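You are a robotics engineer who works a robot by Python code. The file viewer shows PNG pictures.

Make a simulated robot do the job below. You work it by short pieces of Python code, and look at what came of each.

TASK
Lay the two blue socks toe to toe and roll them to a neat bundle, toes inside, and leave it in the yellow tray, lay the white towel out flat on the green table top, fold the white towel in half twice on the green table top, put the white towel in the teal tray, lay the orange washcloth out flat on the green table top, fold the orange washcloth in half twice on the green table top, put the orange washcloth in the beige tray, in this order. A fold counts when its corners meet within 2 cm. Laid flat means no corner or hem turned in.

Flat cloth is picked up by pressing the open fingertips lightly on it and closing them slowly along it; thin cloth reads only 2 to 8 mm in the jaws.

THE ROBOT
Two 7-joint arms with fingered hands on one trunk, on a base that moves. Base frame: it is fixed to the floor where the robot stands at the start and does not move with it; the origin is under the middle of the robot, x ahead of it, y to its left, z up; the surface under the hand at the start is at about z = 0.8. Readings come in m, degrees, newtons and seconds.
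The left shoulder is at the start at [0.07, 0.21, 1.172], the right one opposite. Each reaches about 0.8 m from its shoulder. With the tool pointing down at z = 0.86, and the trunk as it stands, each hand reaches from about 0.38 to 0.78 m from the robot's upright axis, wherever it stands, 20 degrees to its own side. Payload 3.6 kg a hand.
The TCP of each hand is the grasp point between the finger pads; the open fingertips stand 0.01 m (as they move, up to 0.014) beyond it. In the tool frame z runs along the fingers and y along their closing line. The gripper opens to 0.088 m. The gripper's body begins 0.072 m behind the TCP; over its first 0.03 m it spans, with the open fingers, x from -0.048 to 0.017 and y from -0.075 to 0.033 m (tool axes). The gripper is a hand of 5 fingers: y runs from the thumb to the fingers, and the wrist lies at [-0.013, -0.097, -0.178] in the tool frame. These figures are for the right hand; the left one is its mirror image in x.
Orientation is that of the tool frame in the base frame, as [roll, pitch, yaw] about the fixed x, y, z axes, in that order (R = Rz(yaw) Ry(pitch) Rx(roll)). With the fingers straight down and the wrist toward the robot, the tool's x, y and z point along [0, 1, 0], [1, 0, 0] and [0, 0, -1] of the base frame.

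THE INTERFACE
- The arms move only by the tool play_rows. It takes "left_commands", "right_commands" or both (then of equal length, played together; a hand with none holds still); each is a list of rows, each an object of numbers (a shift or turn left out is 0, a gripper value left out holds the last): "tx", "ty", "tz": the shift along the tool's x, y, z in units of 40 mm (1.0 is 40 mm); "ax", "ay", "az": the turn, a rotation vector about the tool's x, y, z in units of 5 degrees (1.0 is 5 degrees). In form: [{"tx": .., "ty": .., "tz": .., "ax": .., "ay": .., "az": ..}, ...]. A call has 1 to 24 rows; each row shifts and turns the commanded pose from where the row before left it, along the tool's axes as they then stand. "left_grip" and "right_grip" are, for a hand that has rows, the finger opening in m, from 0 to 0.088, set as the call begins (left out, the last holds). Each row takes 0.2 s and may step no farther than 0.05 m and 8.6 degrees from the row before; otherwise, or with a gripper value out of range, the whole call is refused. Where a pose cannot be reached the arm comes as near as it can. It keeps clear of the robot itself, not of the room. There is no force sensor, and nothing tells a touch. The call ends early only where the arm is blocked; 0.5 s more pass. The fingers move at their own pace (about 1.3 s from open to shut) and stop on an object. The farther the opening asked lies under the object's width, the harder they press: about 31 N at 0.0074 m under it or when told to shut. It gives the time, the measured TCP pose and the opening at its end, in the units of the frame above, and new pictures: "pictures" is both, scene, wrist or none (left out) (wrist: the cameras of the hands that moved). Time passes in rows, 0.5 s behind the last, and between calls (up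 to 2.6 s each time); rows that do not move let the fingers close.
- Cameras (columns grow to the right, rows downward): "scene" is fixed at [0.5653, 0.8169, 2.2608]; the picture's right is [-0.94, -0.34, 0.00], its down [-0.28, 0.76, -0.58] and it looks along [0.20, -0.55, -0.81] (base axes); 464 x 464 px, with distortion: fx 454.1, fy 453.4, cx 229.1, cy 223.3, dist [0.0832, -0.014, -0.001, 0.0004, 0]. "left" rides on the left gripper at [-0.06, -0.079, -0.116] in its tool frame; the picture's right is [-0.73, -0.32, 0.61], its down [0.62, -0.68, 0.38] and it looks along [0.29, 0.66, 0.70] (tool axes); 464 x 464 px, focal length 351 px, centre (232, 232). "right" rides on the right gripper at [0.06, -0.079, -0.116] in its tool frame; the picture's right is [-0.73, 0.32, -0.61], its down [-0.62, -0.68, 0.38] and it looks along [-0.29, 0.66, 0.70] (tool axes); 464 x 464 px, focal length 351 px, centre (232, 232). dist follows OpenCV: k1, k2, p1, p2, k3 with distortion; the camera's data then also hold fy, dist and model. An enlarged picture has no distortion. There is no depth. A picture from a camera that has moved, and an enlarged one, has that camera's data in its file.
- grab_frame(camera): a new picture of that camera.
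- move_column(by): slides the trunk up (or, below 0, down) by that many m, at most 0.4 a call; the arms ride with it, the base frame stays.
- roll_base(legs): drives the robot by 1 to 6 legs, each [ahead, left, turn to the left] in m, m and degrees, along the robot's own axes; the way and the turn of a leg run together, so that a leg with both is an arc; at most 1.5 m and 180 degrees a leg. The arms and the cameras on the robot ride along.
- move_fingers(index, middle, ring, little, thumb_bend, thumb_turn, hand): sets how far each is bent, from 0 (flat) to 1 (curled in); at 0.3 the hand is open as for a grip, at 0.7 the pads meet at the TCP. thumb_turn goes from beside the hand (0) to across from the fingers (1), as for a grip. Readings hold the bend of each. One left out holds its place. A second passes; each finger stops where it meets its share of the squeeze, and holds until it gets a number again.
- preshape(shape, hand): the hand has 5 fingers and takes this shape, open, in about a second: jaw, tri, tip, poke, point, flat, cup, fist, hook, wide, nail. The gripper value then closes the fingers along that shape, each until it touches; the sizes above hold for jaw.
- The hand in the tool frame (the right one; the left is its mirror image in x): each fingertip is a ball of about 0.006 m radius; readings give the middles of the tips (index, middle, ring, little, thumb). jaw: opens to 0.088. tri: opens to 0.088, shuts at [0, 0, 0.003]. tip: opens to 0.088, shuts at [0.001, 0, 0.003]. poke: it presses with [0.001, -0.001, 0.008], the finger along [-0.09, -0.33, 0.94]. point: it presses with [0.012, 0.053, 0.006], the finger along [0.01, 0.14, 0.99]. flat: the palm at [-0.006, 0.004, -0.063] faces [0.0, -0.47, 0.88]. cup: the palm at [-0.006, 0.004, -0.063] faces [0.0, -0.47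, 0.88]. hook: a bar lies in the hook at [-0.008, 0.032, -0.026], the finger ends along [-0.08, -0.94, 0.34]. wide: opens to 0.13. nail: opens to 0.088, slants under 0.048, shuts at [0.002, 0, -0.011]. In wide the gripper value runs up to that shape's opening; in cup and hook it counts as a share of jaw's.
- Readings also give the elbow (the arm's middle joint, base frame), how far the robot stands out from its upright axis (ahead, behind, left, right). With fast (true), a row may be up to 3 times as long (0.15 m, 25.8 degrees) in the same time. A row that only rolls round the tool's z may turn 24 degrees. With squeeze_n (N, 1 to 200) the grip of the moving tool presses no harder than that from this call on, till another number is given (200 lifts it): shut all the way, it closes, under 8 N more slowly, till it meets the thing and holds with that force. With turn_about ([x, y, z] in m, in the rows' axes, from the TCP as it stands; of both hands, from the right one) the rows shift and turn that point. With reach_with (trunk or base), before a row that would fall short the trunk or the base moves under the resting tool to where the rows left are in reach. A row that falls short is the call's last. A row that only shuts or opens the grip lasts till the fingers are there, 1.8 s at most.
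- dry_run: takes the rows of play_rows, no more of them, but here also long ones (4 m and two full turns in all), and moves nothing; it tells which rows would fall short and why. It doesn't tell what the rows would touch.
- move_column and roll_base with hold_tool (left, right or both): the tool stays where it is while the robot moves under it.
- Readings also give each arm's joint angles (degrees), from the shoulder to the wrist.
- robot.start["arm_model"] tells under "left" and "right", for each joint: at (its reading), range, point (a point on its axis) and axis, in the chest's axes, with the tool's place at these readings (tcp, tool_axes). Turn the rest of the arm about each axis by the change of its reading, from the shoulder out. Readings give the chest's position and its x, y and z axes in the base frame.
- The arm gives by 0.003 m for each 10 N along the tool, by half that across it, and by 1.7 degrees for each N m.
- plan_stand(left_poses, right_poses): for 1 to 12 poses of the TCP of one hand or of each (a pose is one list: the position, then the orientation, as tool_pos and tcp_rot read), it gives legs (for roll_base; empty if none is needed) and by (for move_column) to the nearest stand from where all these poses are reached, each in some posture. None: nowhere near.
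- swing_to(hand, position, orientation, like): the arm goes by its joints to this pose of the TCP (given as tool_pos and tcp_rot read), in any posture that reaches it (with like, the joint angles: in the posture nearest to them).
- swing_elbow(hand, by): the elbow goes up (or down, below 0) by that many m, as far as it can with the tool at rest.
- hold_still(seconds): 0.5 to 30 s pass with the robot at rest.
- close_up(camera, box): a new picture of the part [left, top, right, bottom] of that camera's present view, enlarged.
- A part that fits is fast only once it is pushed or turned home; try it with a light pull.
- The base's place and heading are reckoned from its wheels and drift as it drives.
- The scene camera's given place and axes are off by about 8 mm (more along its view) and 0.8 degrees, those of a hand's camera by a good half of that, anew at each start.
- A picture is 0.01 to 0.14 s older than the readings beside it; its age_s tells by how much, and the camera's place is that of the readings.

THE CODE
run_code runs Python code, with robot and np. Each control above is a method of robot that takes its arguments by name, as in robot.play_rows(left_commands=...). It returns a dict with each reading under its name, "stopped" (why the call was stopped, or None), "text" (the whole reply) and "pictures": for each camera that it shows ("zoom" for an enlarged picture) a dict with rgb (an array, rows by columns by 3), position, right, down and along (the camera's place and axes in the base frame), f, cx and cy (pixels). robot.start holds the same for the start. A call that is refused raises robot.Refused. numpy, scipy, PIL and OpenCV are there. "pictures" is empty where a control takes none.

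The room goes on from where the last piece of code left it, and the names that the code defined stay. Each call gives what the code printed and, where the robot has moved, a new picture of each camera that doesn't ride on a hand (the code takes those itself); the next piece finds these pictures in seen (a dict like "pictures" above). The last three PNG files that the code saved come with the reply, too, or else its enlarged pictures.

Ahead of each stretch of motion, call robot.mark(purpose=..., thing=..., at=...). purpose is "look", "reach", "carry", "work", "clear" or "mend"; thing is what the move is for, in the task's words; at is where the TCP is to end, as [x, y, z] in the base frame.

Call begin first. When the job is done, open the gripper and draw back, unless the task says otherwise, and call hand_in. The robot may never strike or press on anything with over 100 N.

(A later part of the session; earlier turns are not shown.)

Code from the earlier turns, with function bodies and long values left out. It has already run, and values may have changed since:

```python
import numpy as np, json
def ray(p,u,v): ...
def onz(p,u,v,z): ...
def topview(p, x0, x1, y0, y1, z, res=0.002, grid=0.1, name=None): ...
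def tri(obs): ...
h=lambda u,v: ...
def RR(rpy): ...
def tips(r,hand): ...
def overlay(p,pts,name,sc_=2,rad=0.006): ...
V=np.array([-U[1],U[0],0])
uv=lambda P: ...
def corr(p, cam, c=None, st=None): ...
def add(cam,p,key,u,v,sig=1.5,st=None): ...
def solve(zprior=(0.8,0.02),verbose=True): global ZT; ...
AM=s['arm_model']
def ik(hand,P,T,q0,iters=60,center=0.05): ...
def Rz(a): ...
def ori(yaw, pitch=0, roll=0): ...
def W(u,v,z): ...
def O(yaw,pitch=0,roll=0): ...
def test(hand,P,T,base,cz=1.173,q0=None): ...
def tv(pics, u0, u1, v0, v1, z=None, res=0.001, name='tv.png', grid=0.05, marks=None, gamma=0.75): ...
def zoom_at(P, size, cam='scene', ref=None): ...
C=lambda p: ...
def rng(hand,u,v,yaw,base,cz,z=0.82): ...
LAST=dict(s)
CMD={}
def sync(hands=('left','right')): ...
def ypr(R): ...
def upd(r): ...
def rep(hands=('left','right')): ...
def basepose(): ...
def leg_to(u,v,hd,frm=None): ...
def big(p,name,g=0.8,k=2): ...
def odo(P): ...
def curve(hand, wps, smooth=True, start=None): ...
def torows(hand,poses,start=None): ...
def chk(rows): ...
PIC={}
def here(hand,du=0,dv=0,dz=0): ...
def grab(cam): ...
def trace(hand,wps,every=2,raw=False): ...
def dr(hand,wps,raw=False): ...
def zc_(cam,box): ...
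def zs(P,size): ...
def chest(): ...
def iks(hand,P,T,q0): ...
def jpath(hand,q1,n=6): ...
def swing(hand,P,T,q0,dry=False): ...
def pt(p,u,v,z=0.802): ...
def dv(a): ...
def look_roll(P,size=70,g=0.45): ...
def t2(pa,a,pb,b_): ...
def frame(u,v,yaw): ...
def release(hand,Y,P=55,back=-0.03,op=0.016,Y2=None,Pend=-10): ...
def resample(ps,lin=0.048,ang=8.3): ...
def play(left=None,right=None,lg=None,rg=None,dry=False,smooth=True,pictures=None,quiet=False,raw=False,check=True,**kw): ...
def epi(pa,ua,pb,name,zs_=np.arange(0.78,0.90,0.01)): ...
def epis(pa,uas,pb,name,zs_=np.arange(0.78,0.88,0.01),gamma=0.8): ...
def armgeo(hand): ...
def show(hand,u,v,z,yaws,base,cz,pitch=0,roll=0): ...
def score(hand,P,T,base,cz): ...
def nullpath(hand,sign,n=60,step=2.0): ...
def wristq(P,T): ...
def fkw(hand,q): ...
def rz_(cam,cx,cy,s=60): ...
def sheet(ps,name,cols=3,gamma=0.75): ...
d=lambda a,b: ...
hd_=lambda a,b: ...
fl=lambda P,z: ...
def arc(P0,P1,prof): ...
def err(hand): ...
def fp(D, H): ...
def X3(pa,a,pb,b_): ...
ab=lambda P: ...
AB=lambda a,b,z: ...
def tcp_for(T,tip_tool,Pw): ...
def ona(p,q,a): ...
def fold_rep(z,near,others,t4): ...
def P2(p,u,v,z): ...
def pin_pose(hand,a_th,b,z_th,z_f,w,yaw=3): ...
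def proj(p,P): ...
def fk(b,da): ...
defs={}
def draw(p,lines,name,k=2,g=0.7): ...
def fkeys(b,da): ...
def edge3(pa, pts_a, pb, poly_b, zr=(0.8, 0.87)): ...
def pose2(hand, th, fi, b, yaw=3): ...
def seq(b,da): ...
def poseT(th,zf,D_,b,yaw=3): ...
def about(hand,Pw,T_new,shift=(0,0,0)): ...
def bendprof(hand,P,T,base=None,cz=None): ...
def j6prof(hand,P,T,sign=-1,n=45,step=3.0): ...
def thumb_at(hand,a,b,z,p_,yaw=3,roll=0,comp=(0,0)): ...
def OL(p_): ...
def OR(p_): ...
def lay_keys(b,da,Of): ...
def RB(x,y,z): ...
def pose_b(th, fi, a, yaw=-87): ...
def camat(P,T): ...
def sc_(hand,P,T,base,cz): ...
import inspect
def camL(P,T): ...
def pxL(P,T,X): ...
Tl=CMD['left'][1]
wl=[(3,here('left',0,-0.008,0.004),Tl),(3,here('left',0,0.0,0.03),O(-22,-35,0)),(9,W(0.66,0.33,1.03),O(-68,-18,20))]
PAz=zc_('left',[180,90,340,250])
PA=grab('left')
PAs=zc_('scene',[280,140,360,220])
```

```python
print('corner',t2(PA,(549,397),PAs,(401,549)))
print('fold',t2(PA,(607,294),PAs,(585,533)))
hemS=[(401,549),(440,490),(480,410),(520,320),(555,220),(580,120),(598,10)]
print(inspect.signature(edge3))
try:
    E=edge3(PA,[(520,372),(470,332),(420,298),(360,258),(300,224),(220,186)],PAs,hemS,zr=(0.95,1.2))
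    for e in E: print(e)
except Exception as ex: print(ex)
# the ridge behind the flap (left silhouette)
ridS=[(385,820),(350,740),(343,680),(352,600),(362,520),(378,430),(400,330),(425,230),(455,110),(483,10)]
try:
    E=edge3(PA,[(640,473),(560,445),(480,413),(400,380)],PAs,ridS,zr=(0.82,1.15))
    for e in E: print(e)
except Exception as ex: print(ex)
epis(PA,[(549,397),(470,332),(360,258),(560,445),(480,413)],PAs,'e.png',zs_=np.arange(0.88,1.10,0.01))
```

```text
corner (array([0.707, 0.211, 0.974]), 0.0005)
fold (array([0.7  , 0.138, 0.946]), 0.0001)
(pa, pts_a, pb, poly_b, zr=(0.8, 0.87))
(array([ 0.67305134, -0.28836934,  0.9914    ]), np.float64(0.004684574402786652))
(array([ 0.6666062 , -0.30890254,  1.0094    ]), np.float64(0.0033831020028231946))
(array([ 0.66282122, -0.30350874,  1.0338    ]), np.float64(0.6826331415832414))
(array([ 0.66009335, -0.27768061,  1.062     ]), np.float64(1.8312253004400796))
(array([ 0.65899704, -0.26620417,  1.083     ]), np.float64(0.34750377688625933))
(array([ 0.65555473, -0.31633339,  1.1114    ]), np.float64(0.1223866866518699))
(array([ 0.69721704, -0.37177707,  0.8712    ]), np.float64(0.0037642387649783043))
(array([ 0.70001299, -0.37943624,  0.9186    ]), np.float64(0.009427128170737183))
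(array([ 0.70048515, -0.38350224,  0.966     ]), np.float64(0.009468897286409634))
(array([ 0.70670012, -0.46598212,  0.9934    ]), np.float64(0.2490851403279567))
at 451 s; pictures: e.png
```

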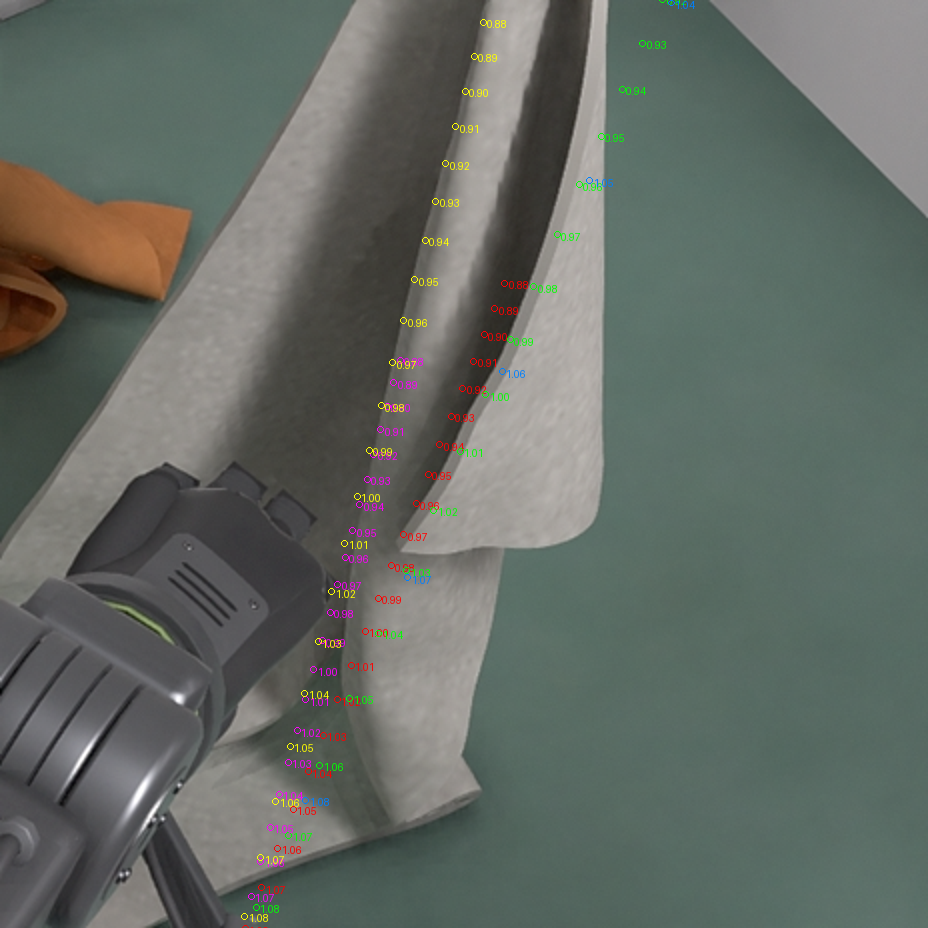

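```python
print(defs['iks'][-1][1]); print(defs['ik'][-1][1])
b=basepose();cz=LAST['chest position'][2]
for (u,v,z) in [(0.707,0.20,0.975),(0.64,0.18,0.975),(0.62,0.12,0.975),(0.62,0.12,1.05),(0.66,0.15,1.05)]:
    out=[]
    for yw in (-100,-115,-130,-145,-160):
        s=sc_('left',W(u,v,z),O(yw,0,60),b,cz)
        out.append((yw,round(s[0]),round(s[1],2)))
    print((u,v,z),out)
```

```text
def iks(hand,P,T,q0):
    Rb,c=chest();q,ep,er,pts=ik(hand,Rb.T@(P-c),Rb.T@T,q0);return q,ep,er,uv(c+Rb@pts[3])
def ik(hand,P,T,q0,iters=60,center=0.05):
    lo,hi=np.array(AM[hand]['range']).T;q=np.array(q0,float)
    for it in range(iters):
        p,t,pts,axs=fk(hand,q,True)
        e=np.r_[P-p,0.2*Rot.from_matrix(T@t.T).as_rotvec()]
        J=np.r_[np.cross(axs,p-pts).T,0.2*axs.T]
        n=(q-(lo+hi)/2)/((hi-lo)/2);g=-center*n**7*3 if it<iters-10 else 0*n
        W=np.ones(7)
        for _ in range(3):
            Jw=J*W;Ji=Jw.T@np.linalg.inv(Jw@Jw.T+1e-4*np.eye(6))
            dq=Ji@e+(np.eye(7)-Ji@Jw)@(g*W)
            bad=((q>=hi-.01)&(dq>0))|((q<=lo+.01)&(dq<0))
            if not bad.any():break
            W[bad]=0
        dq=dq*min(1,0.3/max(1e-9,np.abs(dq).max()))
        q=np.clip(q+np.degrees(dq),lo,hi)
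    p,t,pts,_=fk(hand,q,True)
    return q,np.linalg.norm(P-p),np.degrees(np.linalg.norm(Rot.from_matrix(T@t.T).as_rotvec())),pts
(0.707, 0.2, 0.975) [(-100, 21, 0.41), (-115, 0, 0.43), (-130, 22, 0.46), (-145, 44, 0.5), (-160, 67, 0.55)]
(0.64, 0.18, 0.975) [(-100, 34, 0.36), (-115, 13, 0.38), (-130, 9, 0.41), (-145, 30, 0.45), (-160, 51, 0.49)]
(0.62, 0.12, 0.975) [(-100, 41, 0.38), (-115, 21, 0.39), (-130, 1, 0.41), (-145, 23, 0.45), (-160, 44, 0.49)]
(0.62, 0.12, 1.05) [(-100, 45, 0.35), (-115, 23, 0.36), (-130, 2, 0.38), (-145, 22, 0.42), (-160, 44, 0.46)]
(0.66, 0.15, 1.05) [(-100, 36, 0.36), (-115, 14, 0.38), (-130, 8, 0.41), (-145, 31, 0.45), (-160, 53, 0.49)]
at 451 s; pictures: none, as the robot has not moved
```

```python
print(np.array(AM['left']['range']).tolist())
for T in [O(105,-40,4),O(105,-30,0),O(110,-30,10),O(105,-40,20)]:
    w=[(6,W(0.73,0.15,1.25),T)];trace('right',w,every=6);print(dr('right',w))
for T in [O(-135,0,60),O(-150,0,60),O(-150,0,45),O(-160,0,60)]:
    w=[(6,W(0.66,0.27,1.02),O(-110,-8,45)),(6,W(0.665,0.17,1.0),T)];trace('left',w,every=6);print(dr('left',w))
```

```text
[[-66.0, 170.0], [-23.0, 147.0], [-147.0, 147.0], [2.0, 144.0], [-164.0, 164.0], [-81.0, 81.0], [-172.0, 172.0]]
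6 [ 94.  42. -84.  66. 164. -81. -74.] 0.001 0.4 elb [ 0.524 -0.132  1.278] wr [ 0.794 -0.028  1.323]
every row is in reach
6 [100.  41. -88.  67. 158. -81. -75.] 0.0 0.0 elb [ 0.523 -0.129  1.301] wr [ 0.787 -0.014  1.356]
every row is in reach
5 [102.  40. -95.  65. 164. -81. -71.] 0.003 1.7 elb [ 0.526 -0.124  1.308] wr [ 0.795 -0.013  1.344]
6 [103.  40. -96.  67. 164. -81. -71.] 0.012 6.1 elb [ 0.524 -0.124  1.315] wr [ 0.789 -0.004  1.35 ]
right hand would fall short: row 6 (row 6: joint 5, 6 at its end (1 is at the shoulder); short by 0.005 m and 6.0 degrees; no clear posture reaches the last pose from here; it does with the base 0.1 m ahead and 0.0 to the left; it does with the tool turned by 
6 [ 92.  41. -83.  65. 164. -81. -60.] 0.007 3.6 elb [ 0.527 -0.129  1.273] wr [ 0.797 -0.024  1.315]
right hand would fall short: row 6 (row 6: joint 5, 6 at its end (1 is at the shoulder); short by 0.005 m and 5.0 degrees; no clear posture reaches the last pose from here; it does with the base 0.1 m ahead and 0.0 to the left; it does with the tool turned by 
6 [ 62.  46. -78. 114.  89. -32. -77.] 0.0 0.0 elb [0.445 0.667 1.154] wr [0.602 0.42  1.144]
12 [  52.   28.  -70.  100.   96.  -37. -114.] 0.0 0.0 elb [0.468 0.587 1.091] wr [0.629 0.343 1.1  ]
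every row is in reach
6 [ 62.  46. -78. 114.  89. -32. -77.] 0.0 0.0 elb [0.445 0.667 1.154] wr [0.602 0.42  1.144]
12 [  50.   22.  -61.   88.  108.  -58. -134.] 0.0 0.0 elb [0.474 0.558 1.078] wr [0.675 0.346 1.1  ]
every row is in reach
6 [ 62.  46. -78. 114.  89. -32. -77.] 0.0 0.0 elb [0.445 0.667 1.154] wr [0.602 0.42  1.144]
12 [  62.   20.  -73.   85.  110.  -61. -120.] 0.0 0.0 elb [0.508 0.549 1.127] wr [0.69  0.32  1.135]
every row is in reach
6 [ 62.  46. -78. 114.  89. -32. -77.] 0.0 0.0 elb [0.445 0.667 1.154] wr [0.602 0.42  1.144]
12 [  54.   18.  -63.   78.  116.  -68. -145.] 0.0 0.0 elb [0.49  0.54  1.092] wr [0.706 0.342 1.1  ]
every row is in reach
at 451 s; pictures: scene
```

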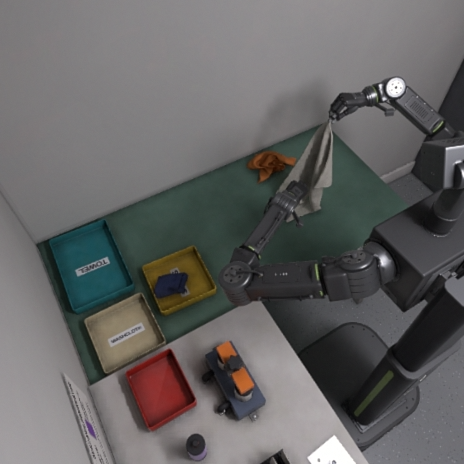

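```python
wr=[(8,W(0.705,0.155,1.25),O(97,-40,2))]
wl=[(10,W(0.665,0.29,1.04),O(-132,-3,58))]
trace('right',wr,every=8);trace('left',wl,every=10);print(pxL(wl[0][1],wl[0][2],W(0.64,0.195,1.0)))
robot.mark(purpose='mend',thing='white towel',at=wl[0][1].tolist())
r=play(left=wl,right=wr,lg=0.04)
PB=grab('left');big(PB,'l.png'); PBs=zc_('scene',[280,110,390,220]);big(PBs,'s.png')
```

```text
8 [ 70.  44. -46.  84. 137. -75. -55.] 0.0 0.0 elb [ 0.506 -0.148  1.198] wr [ 0.743 -0.03   1.323]
10 [  47.   44.  -56.  107.  110.  -50. -121.] 0.0 0.0 elb [0.42  0.661 1.109] wr [0.632 0.462 1.142]
(array([262., 216.]), np.float64(0.248))
t 454.2 stopped None base [0.184 0.24  3.   ] chest z 1.26
  left [0.6643 0.2922 1.0385] [-131.7   -3.3   57.8] err mm [-0.7  2.2 -1.5] w 0.0401 q [55, 48, -66, 108, 117, -44, -125] elb [0.426 0.675 1.139] bend [0.52, 0.52, 0.52, 0.52, 0.51, 1.0] tipz [1.0337 1.0456 1.0594 1.0754 1.037 ]
  right [0.7065 0.1539 1.2507] [ 96.9 -39.9   1.9] err mm [ 1.5 -1.1  0.7] w 0.0001 q [67, 41, -39, 84, 132, -77, -51] elb [ 0.508 -0.14   1.186] bend [0.6, 0.72, 0.72, 0.72, 0.32, 1.0] tipz [1.254  1.2464 1.2494 1.2571 1.2487]
at 455 s; pictures: scene, l.png, s.png
```

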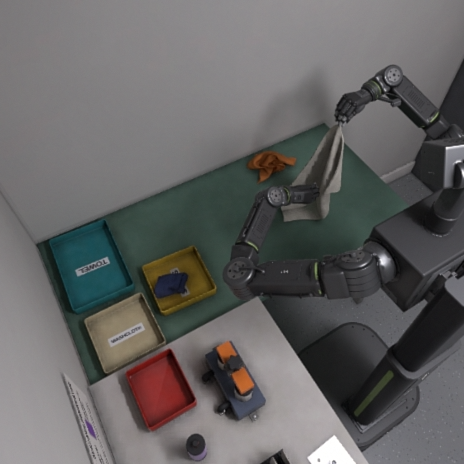

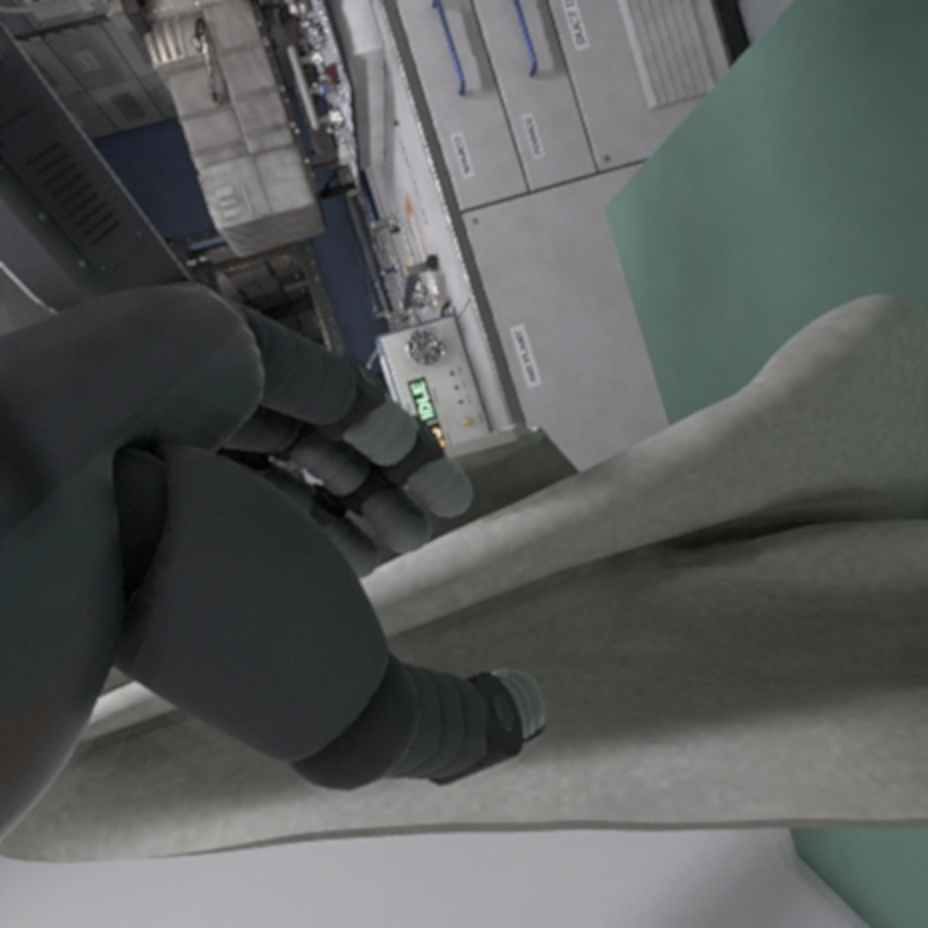

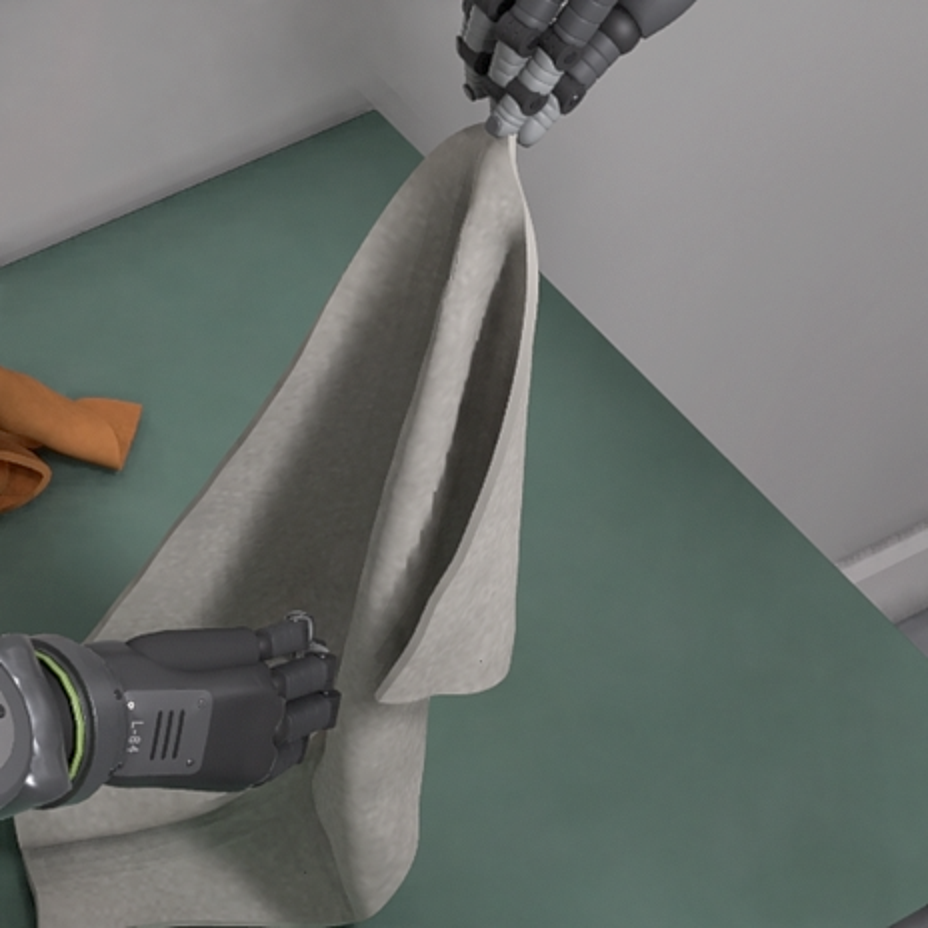

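```python
PBz=zc_('left',[200,170,320,290]);big(PBz,'z.png',0.6); PBs=zc_('scene',[300,155,365,220]);big(PBs,'s.png')
```

```text
at 455 s; pictures: z.png, s.png
```

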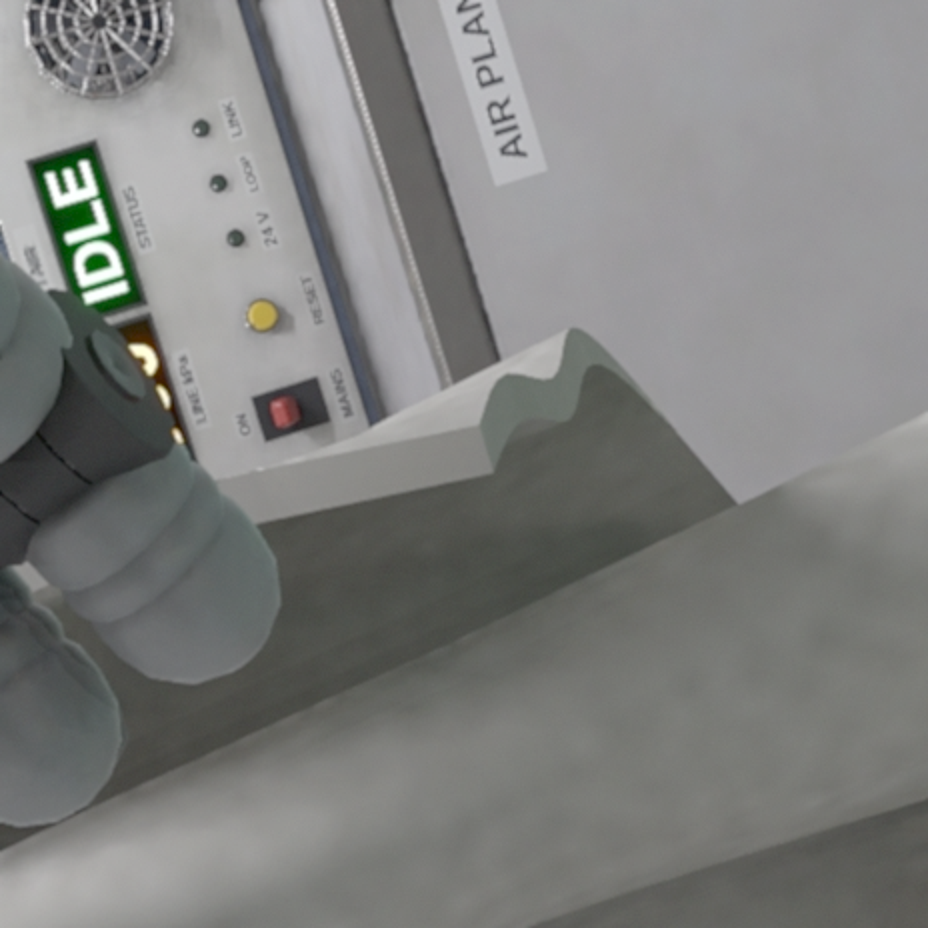

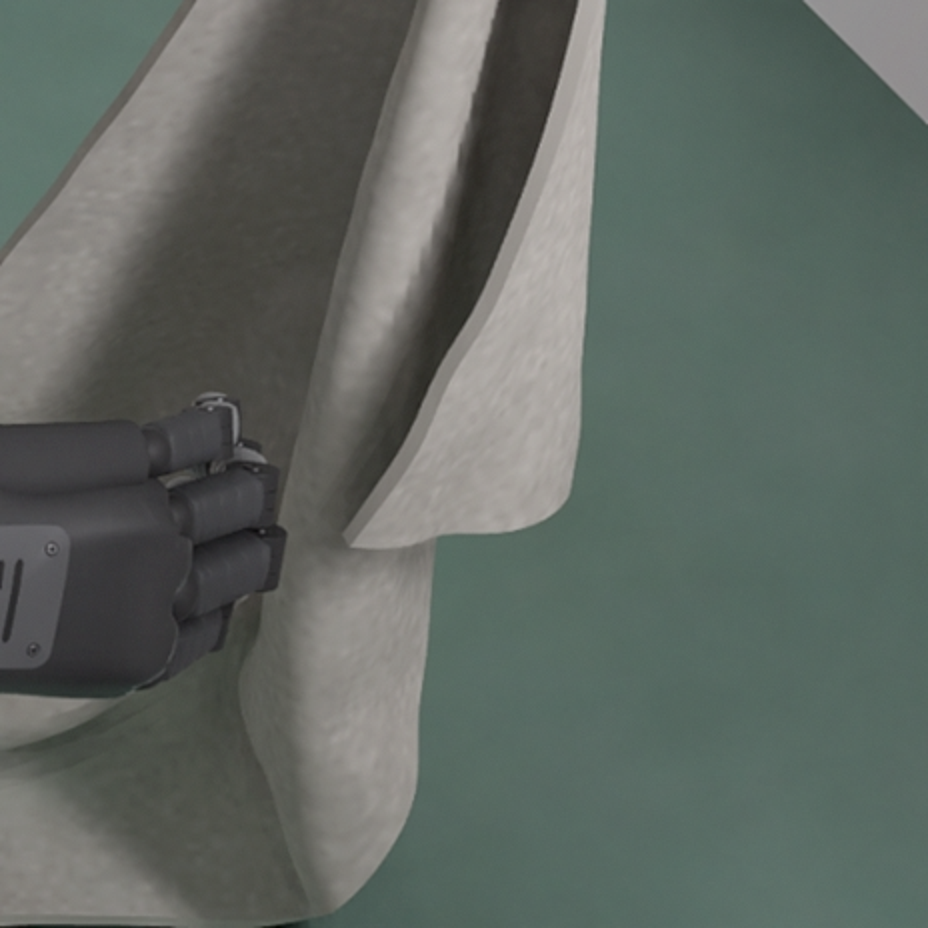

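```python
Xc,e=X3(PBz,h(487,450),PBs,h(347,543));print('corner',uv(Xc),e)
Xf,e=X3(PBz,h(585,350),PBs,h(552,512));print('fold',uv(Xf),e)
Xm,e=X3(PBz,h(545,400),PBs,h(445,533));print('mid',uv(Xm),e)
E=edge3(PBz,[(400,463),(300,485),(240,500)],PBs,[(347,543),(385,485),(420,420),(445,365),(485,300),(520,210),(560,90)],zr=(0.95,1.2))
for x,e in E: print(uv(x),round(e,2))
P,T=CMD['left'];print('cam',uv(PBz['position']))
for X in (Xc,Xm,Xf): print((T.T@(X-P)).round(3))
epis(PBz,[(487,450),(400,463),(300,485),(585,350),(500,630),(250,750)],PBs,'e.png',zs_=np.arange(0.93,1.10,0.01))
```

```text
corner [0.65  0.213 1.003] 0.0008
fold [0.648 0.146 0.976] 0.0006
mid [0.649 0.182 0.989] 0.0
[0.648 0.215 1.01 ] 0.49
[0.647 0.212 1.018] 0.29
[0.647 0.211 1.023] 0.02
cam [0.629 0.435 1.045]
[-0.011  0.064  0.057]
[-0.011  0.087  0.083]
[-0.01   0.113  0.112]
at 455 s; pictures: e.png
```

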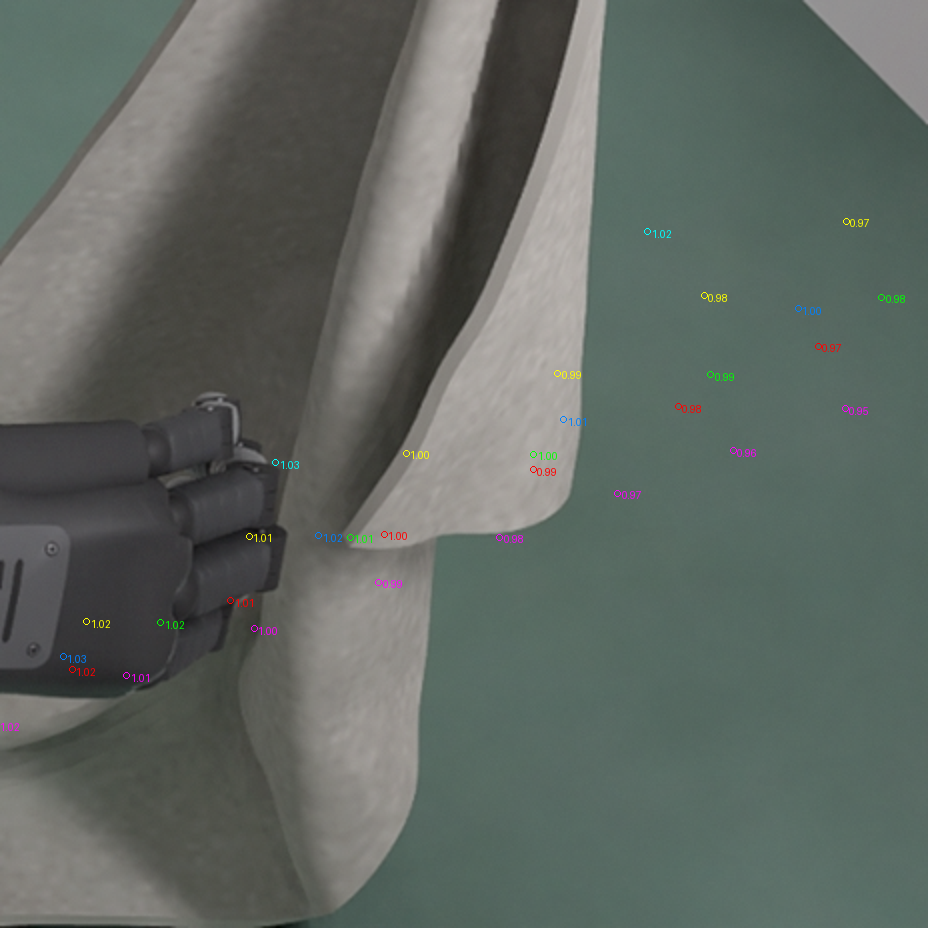

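```python
ld=W(-0.03,-0.93,-0.37);ld/=np.linalg.norm(ld);hm=W(0,-0.37,0.93);hm/=np.linalg.norm(hm)
Tp=O(180,24,68);print(ypr(Tp),uv(Tp[:,0]),uv(Tp[:,1]),uv(Tp[:,2]))
Pt=Xc+0.018*hm+0.016*ld+W(-0.004,0,0)
wl=[(7,Pt-0.035*ld,Tp)]
trace('left',wl+[(4,Pt,Tp)],every=4);print(dr('left',wl+[(4,Pt,Tp)]))
robot.mark(purpose='mend',thing='white towel',at=Pt.tolist())
r=play(left=wl,lg=0.03,pictures='wrist')
print([uv(x) for x in tips(LAST,'left')])
PB=grab('left');big(PB,'l.png',0.6); PBs=zc_('scene',[300,155,365,220]);big(PBs,'s.png')
```

```text
[180.  24.  68.] [-0.    -0.375  0.927] [-0.914 -0.377 -0.152] [ 0.407 -0.847 -0.342]
4 [  43.   36.  -52.  102.  110.  -59. -138.] 0.0 0.0 elb [0.43  0.625 1.081] wr [0.645 0.432 1.125]
8 [  44.   28.  -53.   95.  111.  -66. -150.] 0.0 0.0 elb [0.446 0.591 1.07 ] wr [0.662 0.398 1.111]
every row is in reach
t 456.6 stopped None base [0.184 0.24  3.   ] chest z 1.2601
  left [0.6454 0.2265 1.0256] [179.7  24.5  67.8] err mm [-0.8  2.  -0.8] w 0.0276 q [52, 35, -65, 97, 121, -58, -155] elb [0.453 0.615 1.107] bend [0.56, 0.56, 0.56, 0.56, 0.57, 1.0] tipz [1.0165 1.0292 1.0431 1.0581 1.0281]
[array([0.629, 0.218, 1.017]), array([0.627, 0.213, 1.029]), array([0.625, 0.209, 1.043]), array([0.62 , 0.213, 1.058]), array([0.666, 0.232, 1.028])]
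at 457 s; pictures: scene, l.png, s.png
```

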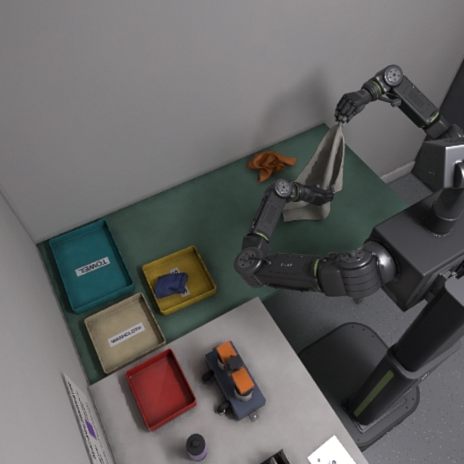

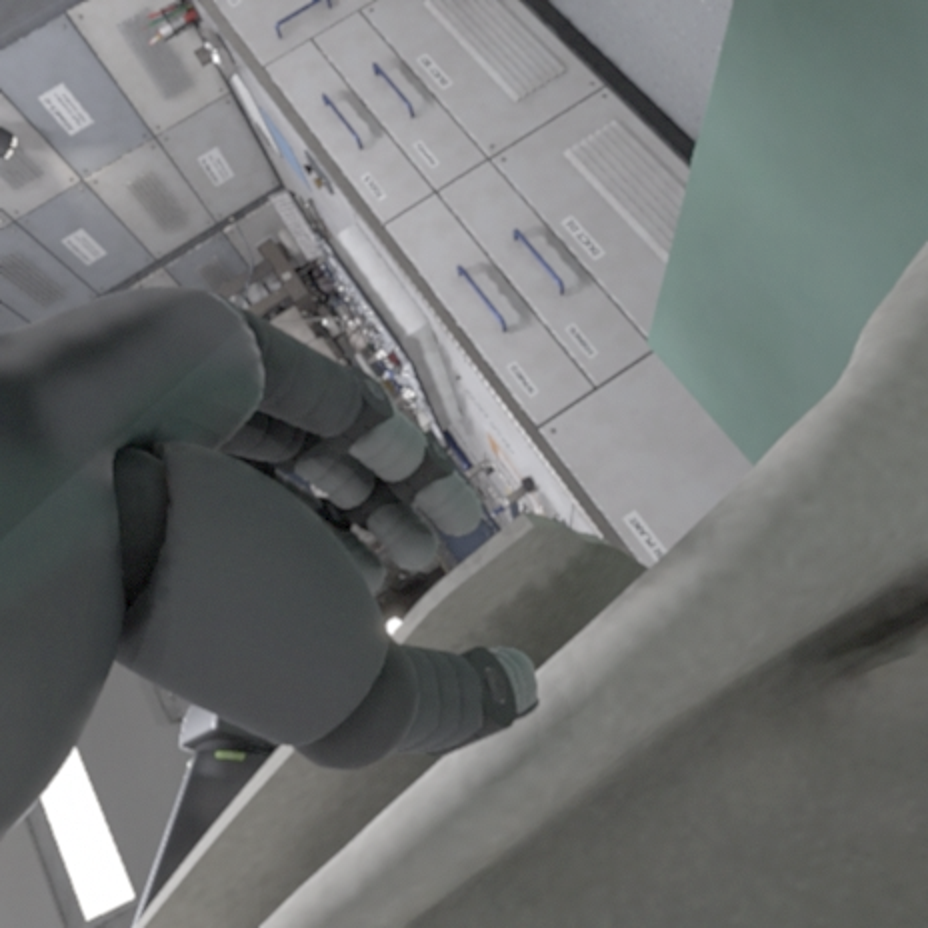

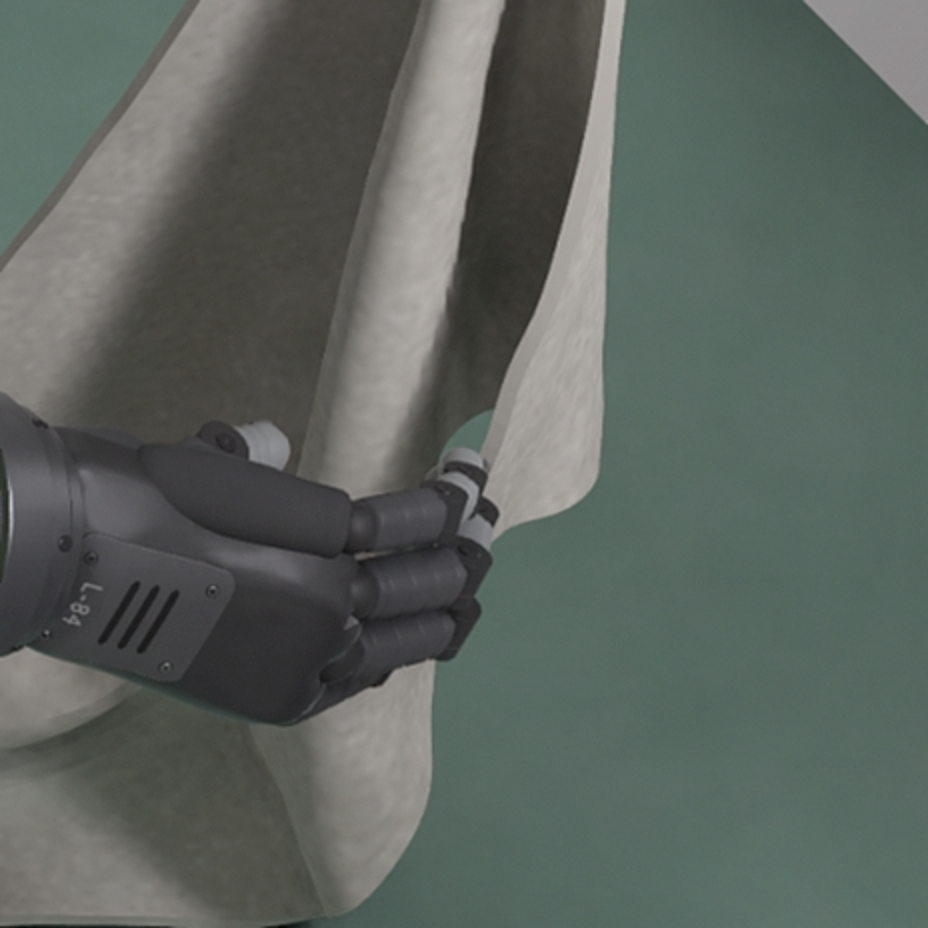

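```python
PBz=zc_('left',[170,210,350,390]);big(PBz,'z.png',0.6); PBs=zc_('scene',[300,155,365,220]);big(PBs,'s.png')
print([ (np.round((proj(PBs,x)+.5)*2)).tolist() for x in tips(LAST,'left')])
print([ (np.round((proj(PBz,x)+.5)*2)).tolist() for x in tips(LAST,'left')], (proj(PBz,Xc)+.5)*2)
```

```text
[[[394.0, 575.0]], [[422.0, 539.0]], [[451.0, 501.0]], [[462.0, 482.0]], [[263.0, 464.0]]]
[[[283.0, 246.0]], [[165.0, 322.0]], [[38.0, 398.0]], [[-139.0, 439.0]], [[401.0, 691.0]]] [[548.28901313 358.91837448]]
at 457 s; pictures: z.png, s.png
```

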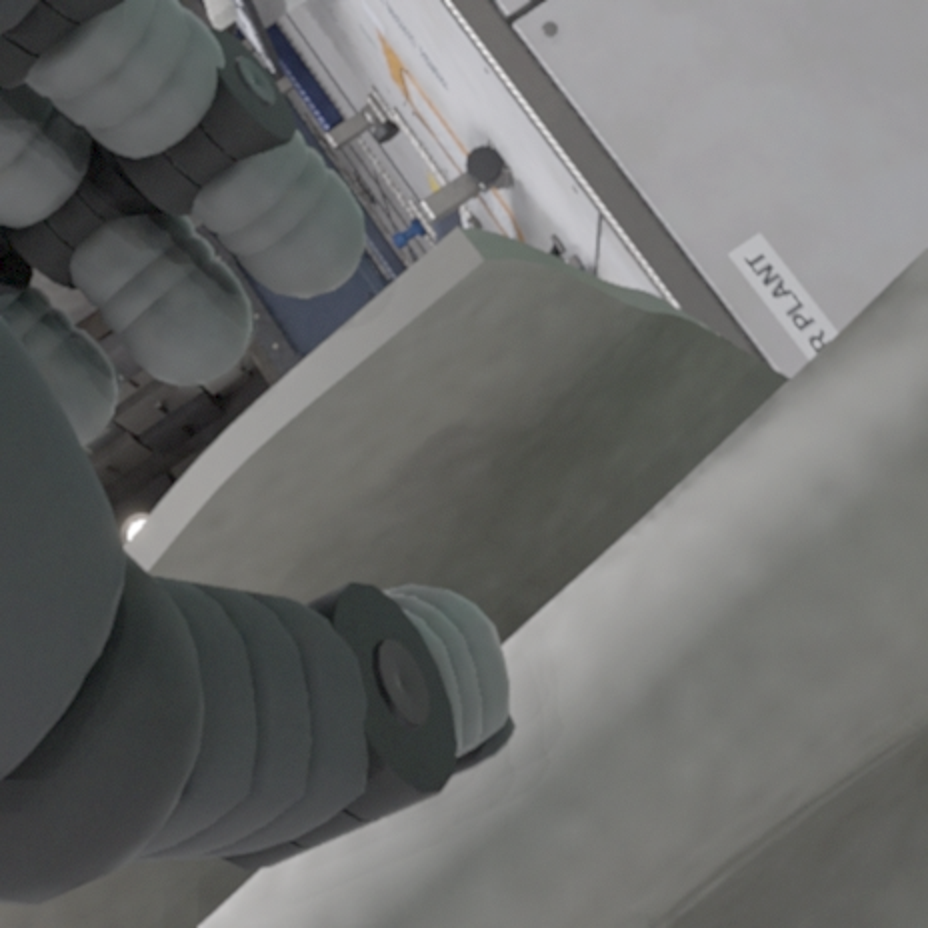

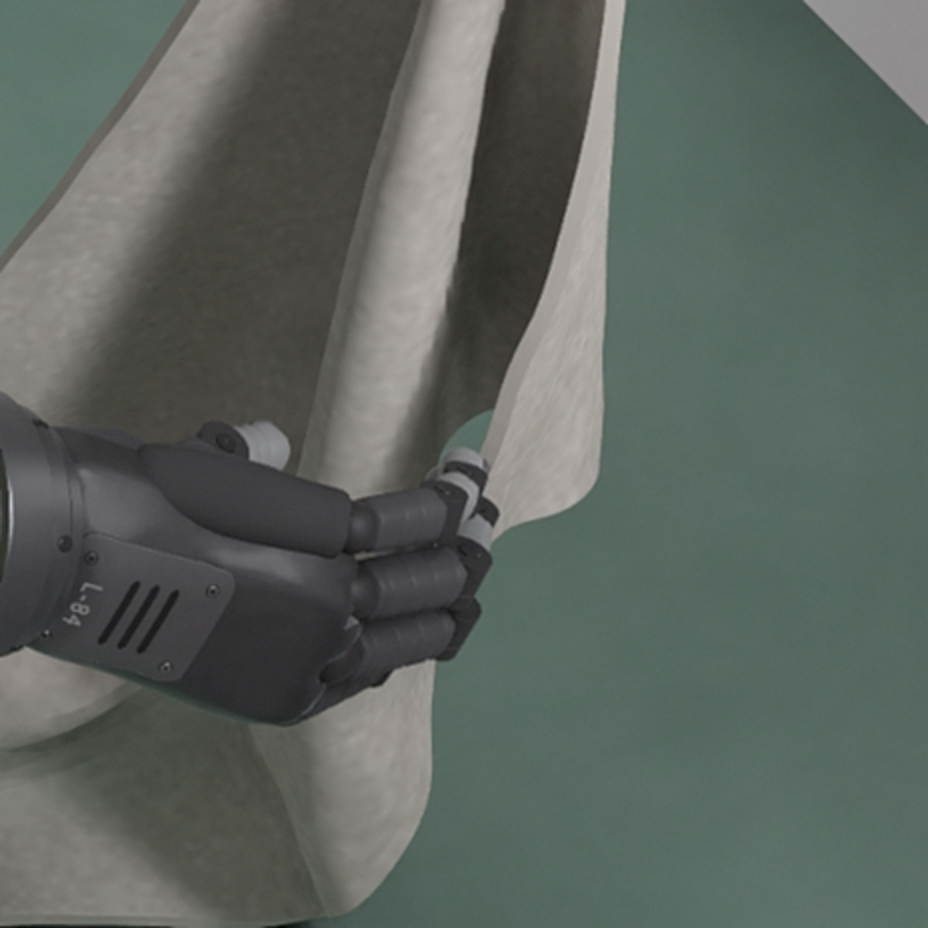

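```python
poly=[(470,545),(484,480),(497,420),(512,365),(537,310),(557,250),(577,180),(592,100),(602,10)]
E=edge3(PBz,[(472,243),(380,315),(280,390),(200,475),(140,550)],PBs,poly,zr=(0.97,1.15))
for x,e in E: print(uv(x),round(e,2))
E=edge3(PBz,[(560,265),(650,300),(700,330),(760,365)],PBs,[(470,545),(495,540),(515,525),(550,517),(580,503),(597,475)],zr=(0.93,1.05))
for x,e in E: print(uv(x),round(e,2))
print(uv(PBz['position']))
for vv in (0.21,0.20,0.19,0.18):
    o=PBz['position'];dd=onz(PBz,*h(472,243),1.0)-o;t_=(vv-o@V)/(dd@V);X=o+t_*dd;print(uv(X),((proj(PBs,X)+.5)*2).round(),round(np.linalg.norm(X-CMD['right'][0]),3))
print(np.linalg.norm(Xc-CMD['right'][0]))
```

```text
[0.632 0.188 0.999] 9.6
[0.633 0.188 1.012] 3.65
[0.634 0.193 1.024] 4.95
[0.636 0.189 1.036] 1.44
[0.639 0.187 1.045] 0.9
[0.638 0.182 0.992] 5.62
[0.644 0.167 0.984] 0.38
[0.647 0.14  0.977] 0.01
[0.654 0.128 0.971] 0.3
[0.672 0.373 1.02 ]
[0.637 0.21  1.002] [[391. 579.]] 0.263
[0.634 0.2   1.001] [[429. 573.]] 0.263
[0.632 0.19  1.   ] [[466. 566.]] 0.263
[0.63  0.18  0.999] [[503. 559.]] 0.264
0.26006329001193124
at 457 s; pictures: none, as the robot has not moved
```

```python
upd(robot.hold_still(seconds=0.7))
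PBz=zc_('left',[170,210,350,390]);big(PBz,'z.png',0.6); PBs=zc_('scene',[300,155,365,220]);big(PBs,'s.png')
```

```text
at 458 s; pictures: scene, z.png, s.png
```

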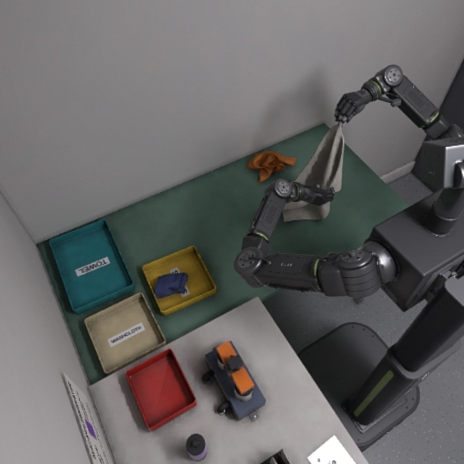

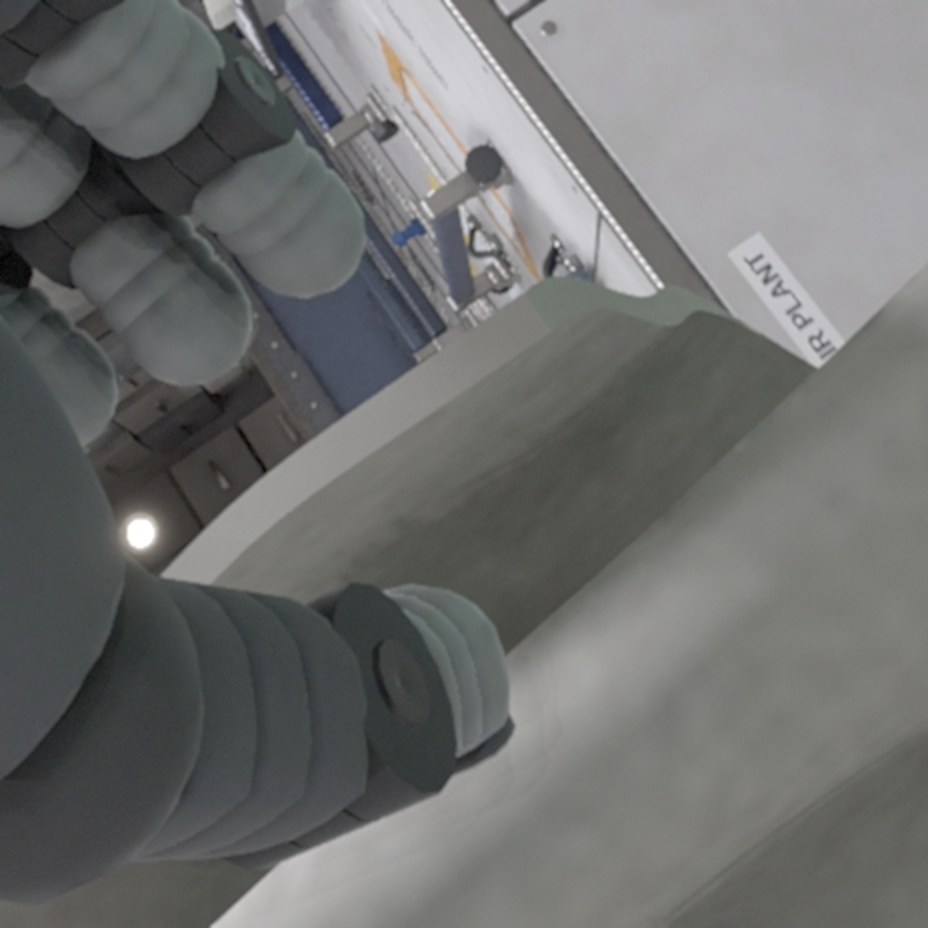

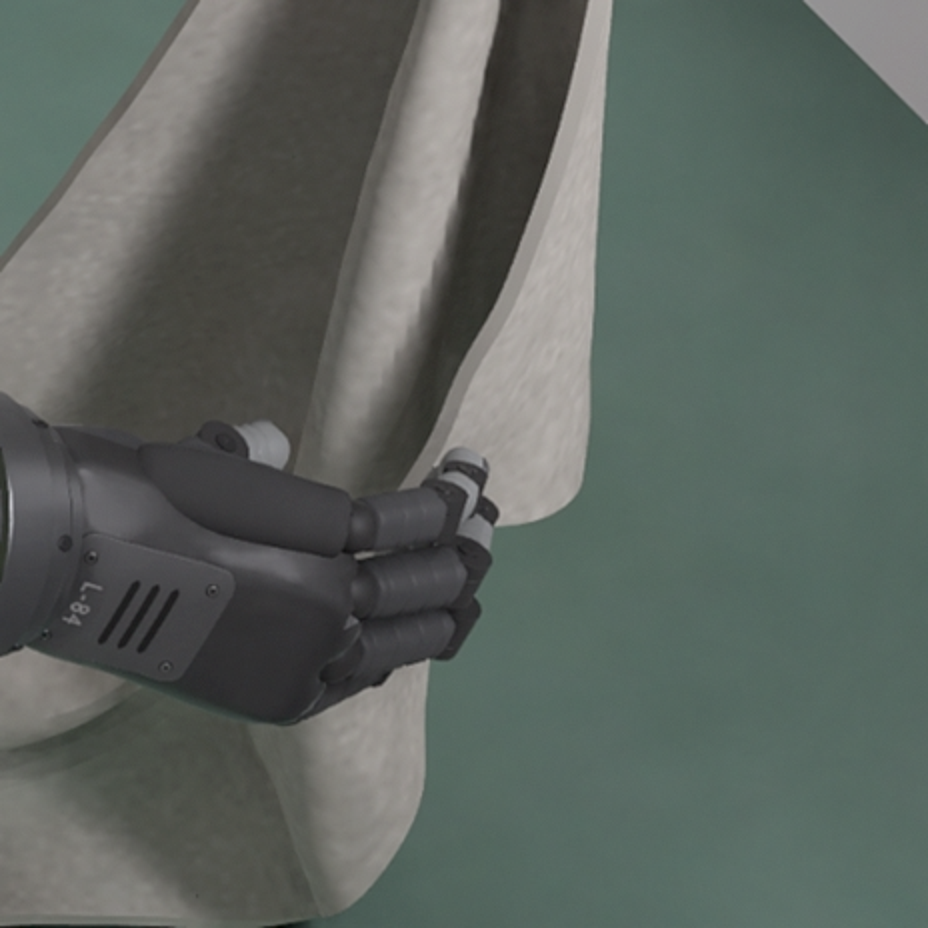

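```python
upd(robot.hold_still(seconds=4))
ps=[]
for i in range(3):
    ps.append((zc_('left',[170,210,350,390]),zc_('scene',[300,155,365,220])))
    if i<2: upd(robot.hold_still(seconds=0.5))
sheet([p[0] for p in ps]+[p[1] for p in ps],'z.png',gamma=0.65)
```

```text
at 463 s; pictures: scene, z.png
```

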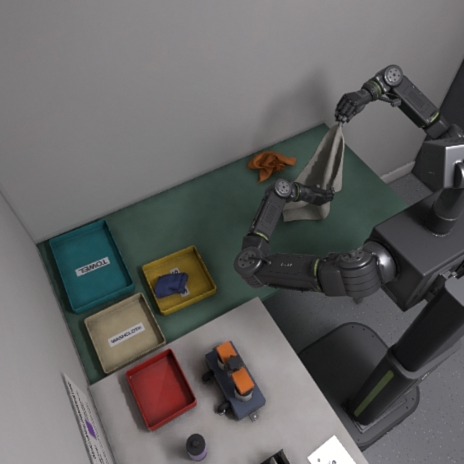

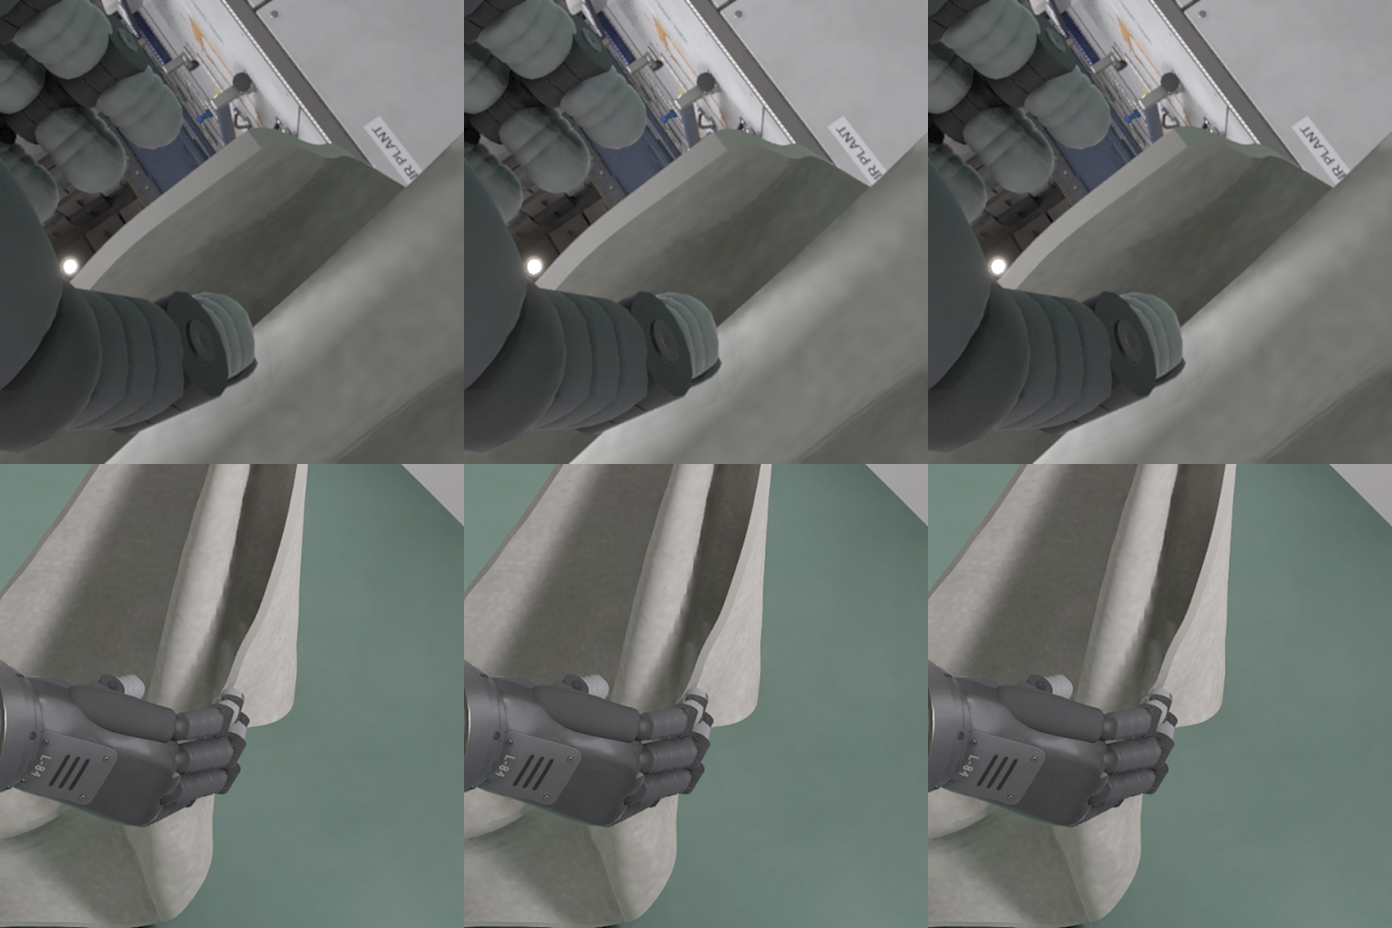

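```python
PBz,PBs=ps[2]
big(PBs,'s.png')
poly=[(420,545),(447,470),(470,410),(497,360),(528,285),(552,210),(575,110),(595,10)]
E=edge3(PBz,[(505,280),(400,340),(300,415),(220,490)],PBs,poly,zr=(0.97,1.15))
for x,e in E: print(uv(x),round(e,2))
for vv in (0.21,0.205,0.20,0.195):
    o=PBz['position'];dd=onz(PBz,*h(505,280),1.0)-o;t_=(vv-o@V)/(dd@V);X=o+t_*dd;print(uv(X),((proj(PBs,X)+.5)*2).round(),round(np.linalg.norm(X-CMD['right'][0]),3))
```

```text
[0.639 0.198 1.   ] 6.84
[0.639 0.202 1.012] 3.21
[0.638 0.196 1.024] 5.08
[0.64  0.197 1.034] 0.7
[0.641 0.21  1.001] [[380. 568.]] 0.263
[0.64  0.205 1.001] [[398. 564.]] 0.262
[0.639 0.2   1.   ] [[416. 560.]] 0.262
[0.638 0.195 1.   ] [[435. 557.]] 0.262
at 463 s; pictures: s.png
```

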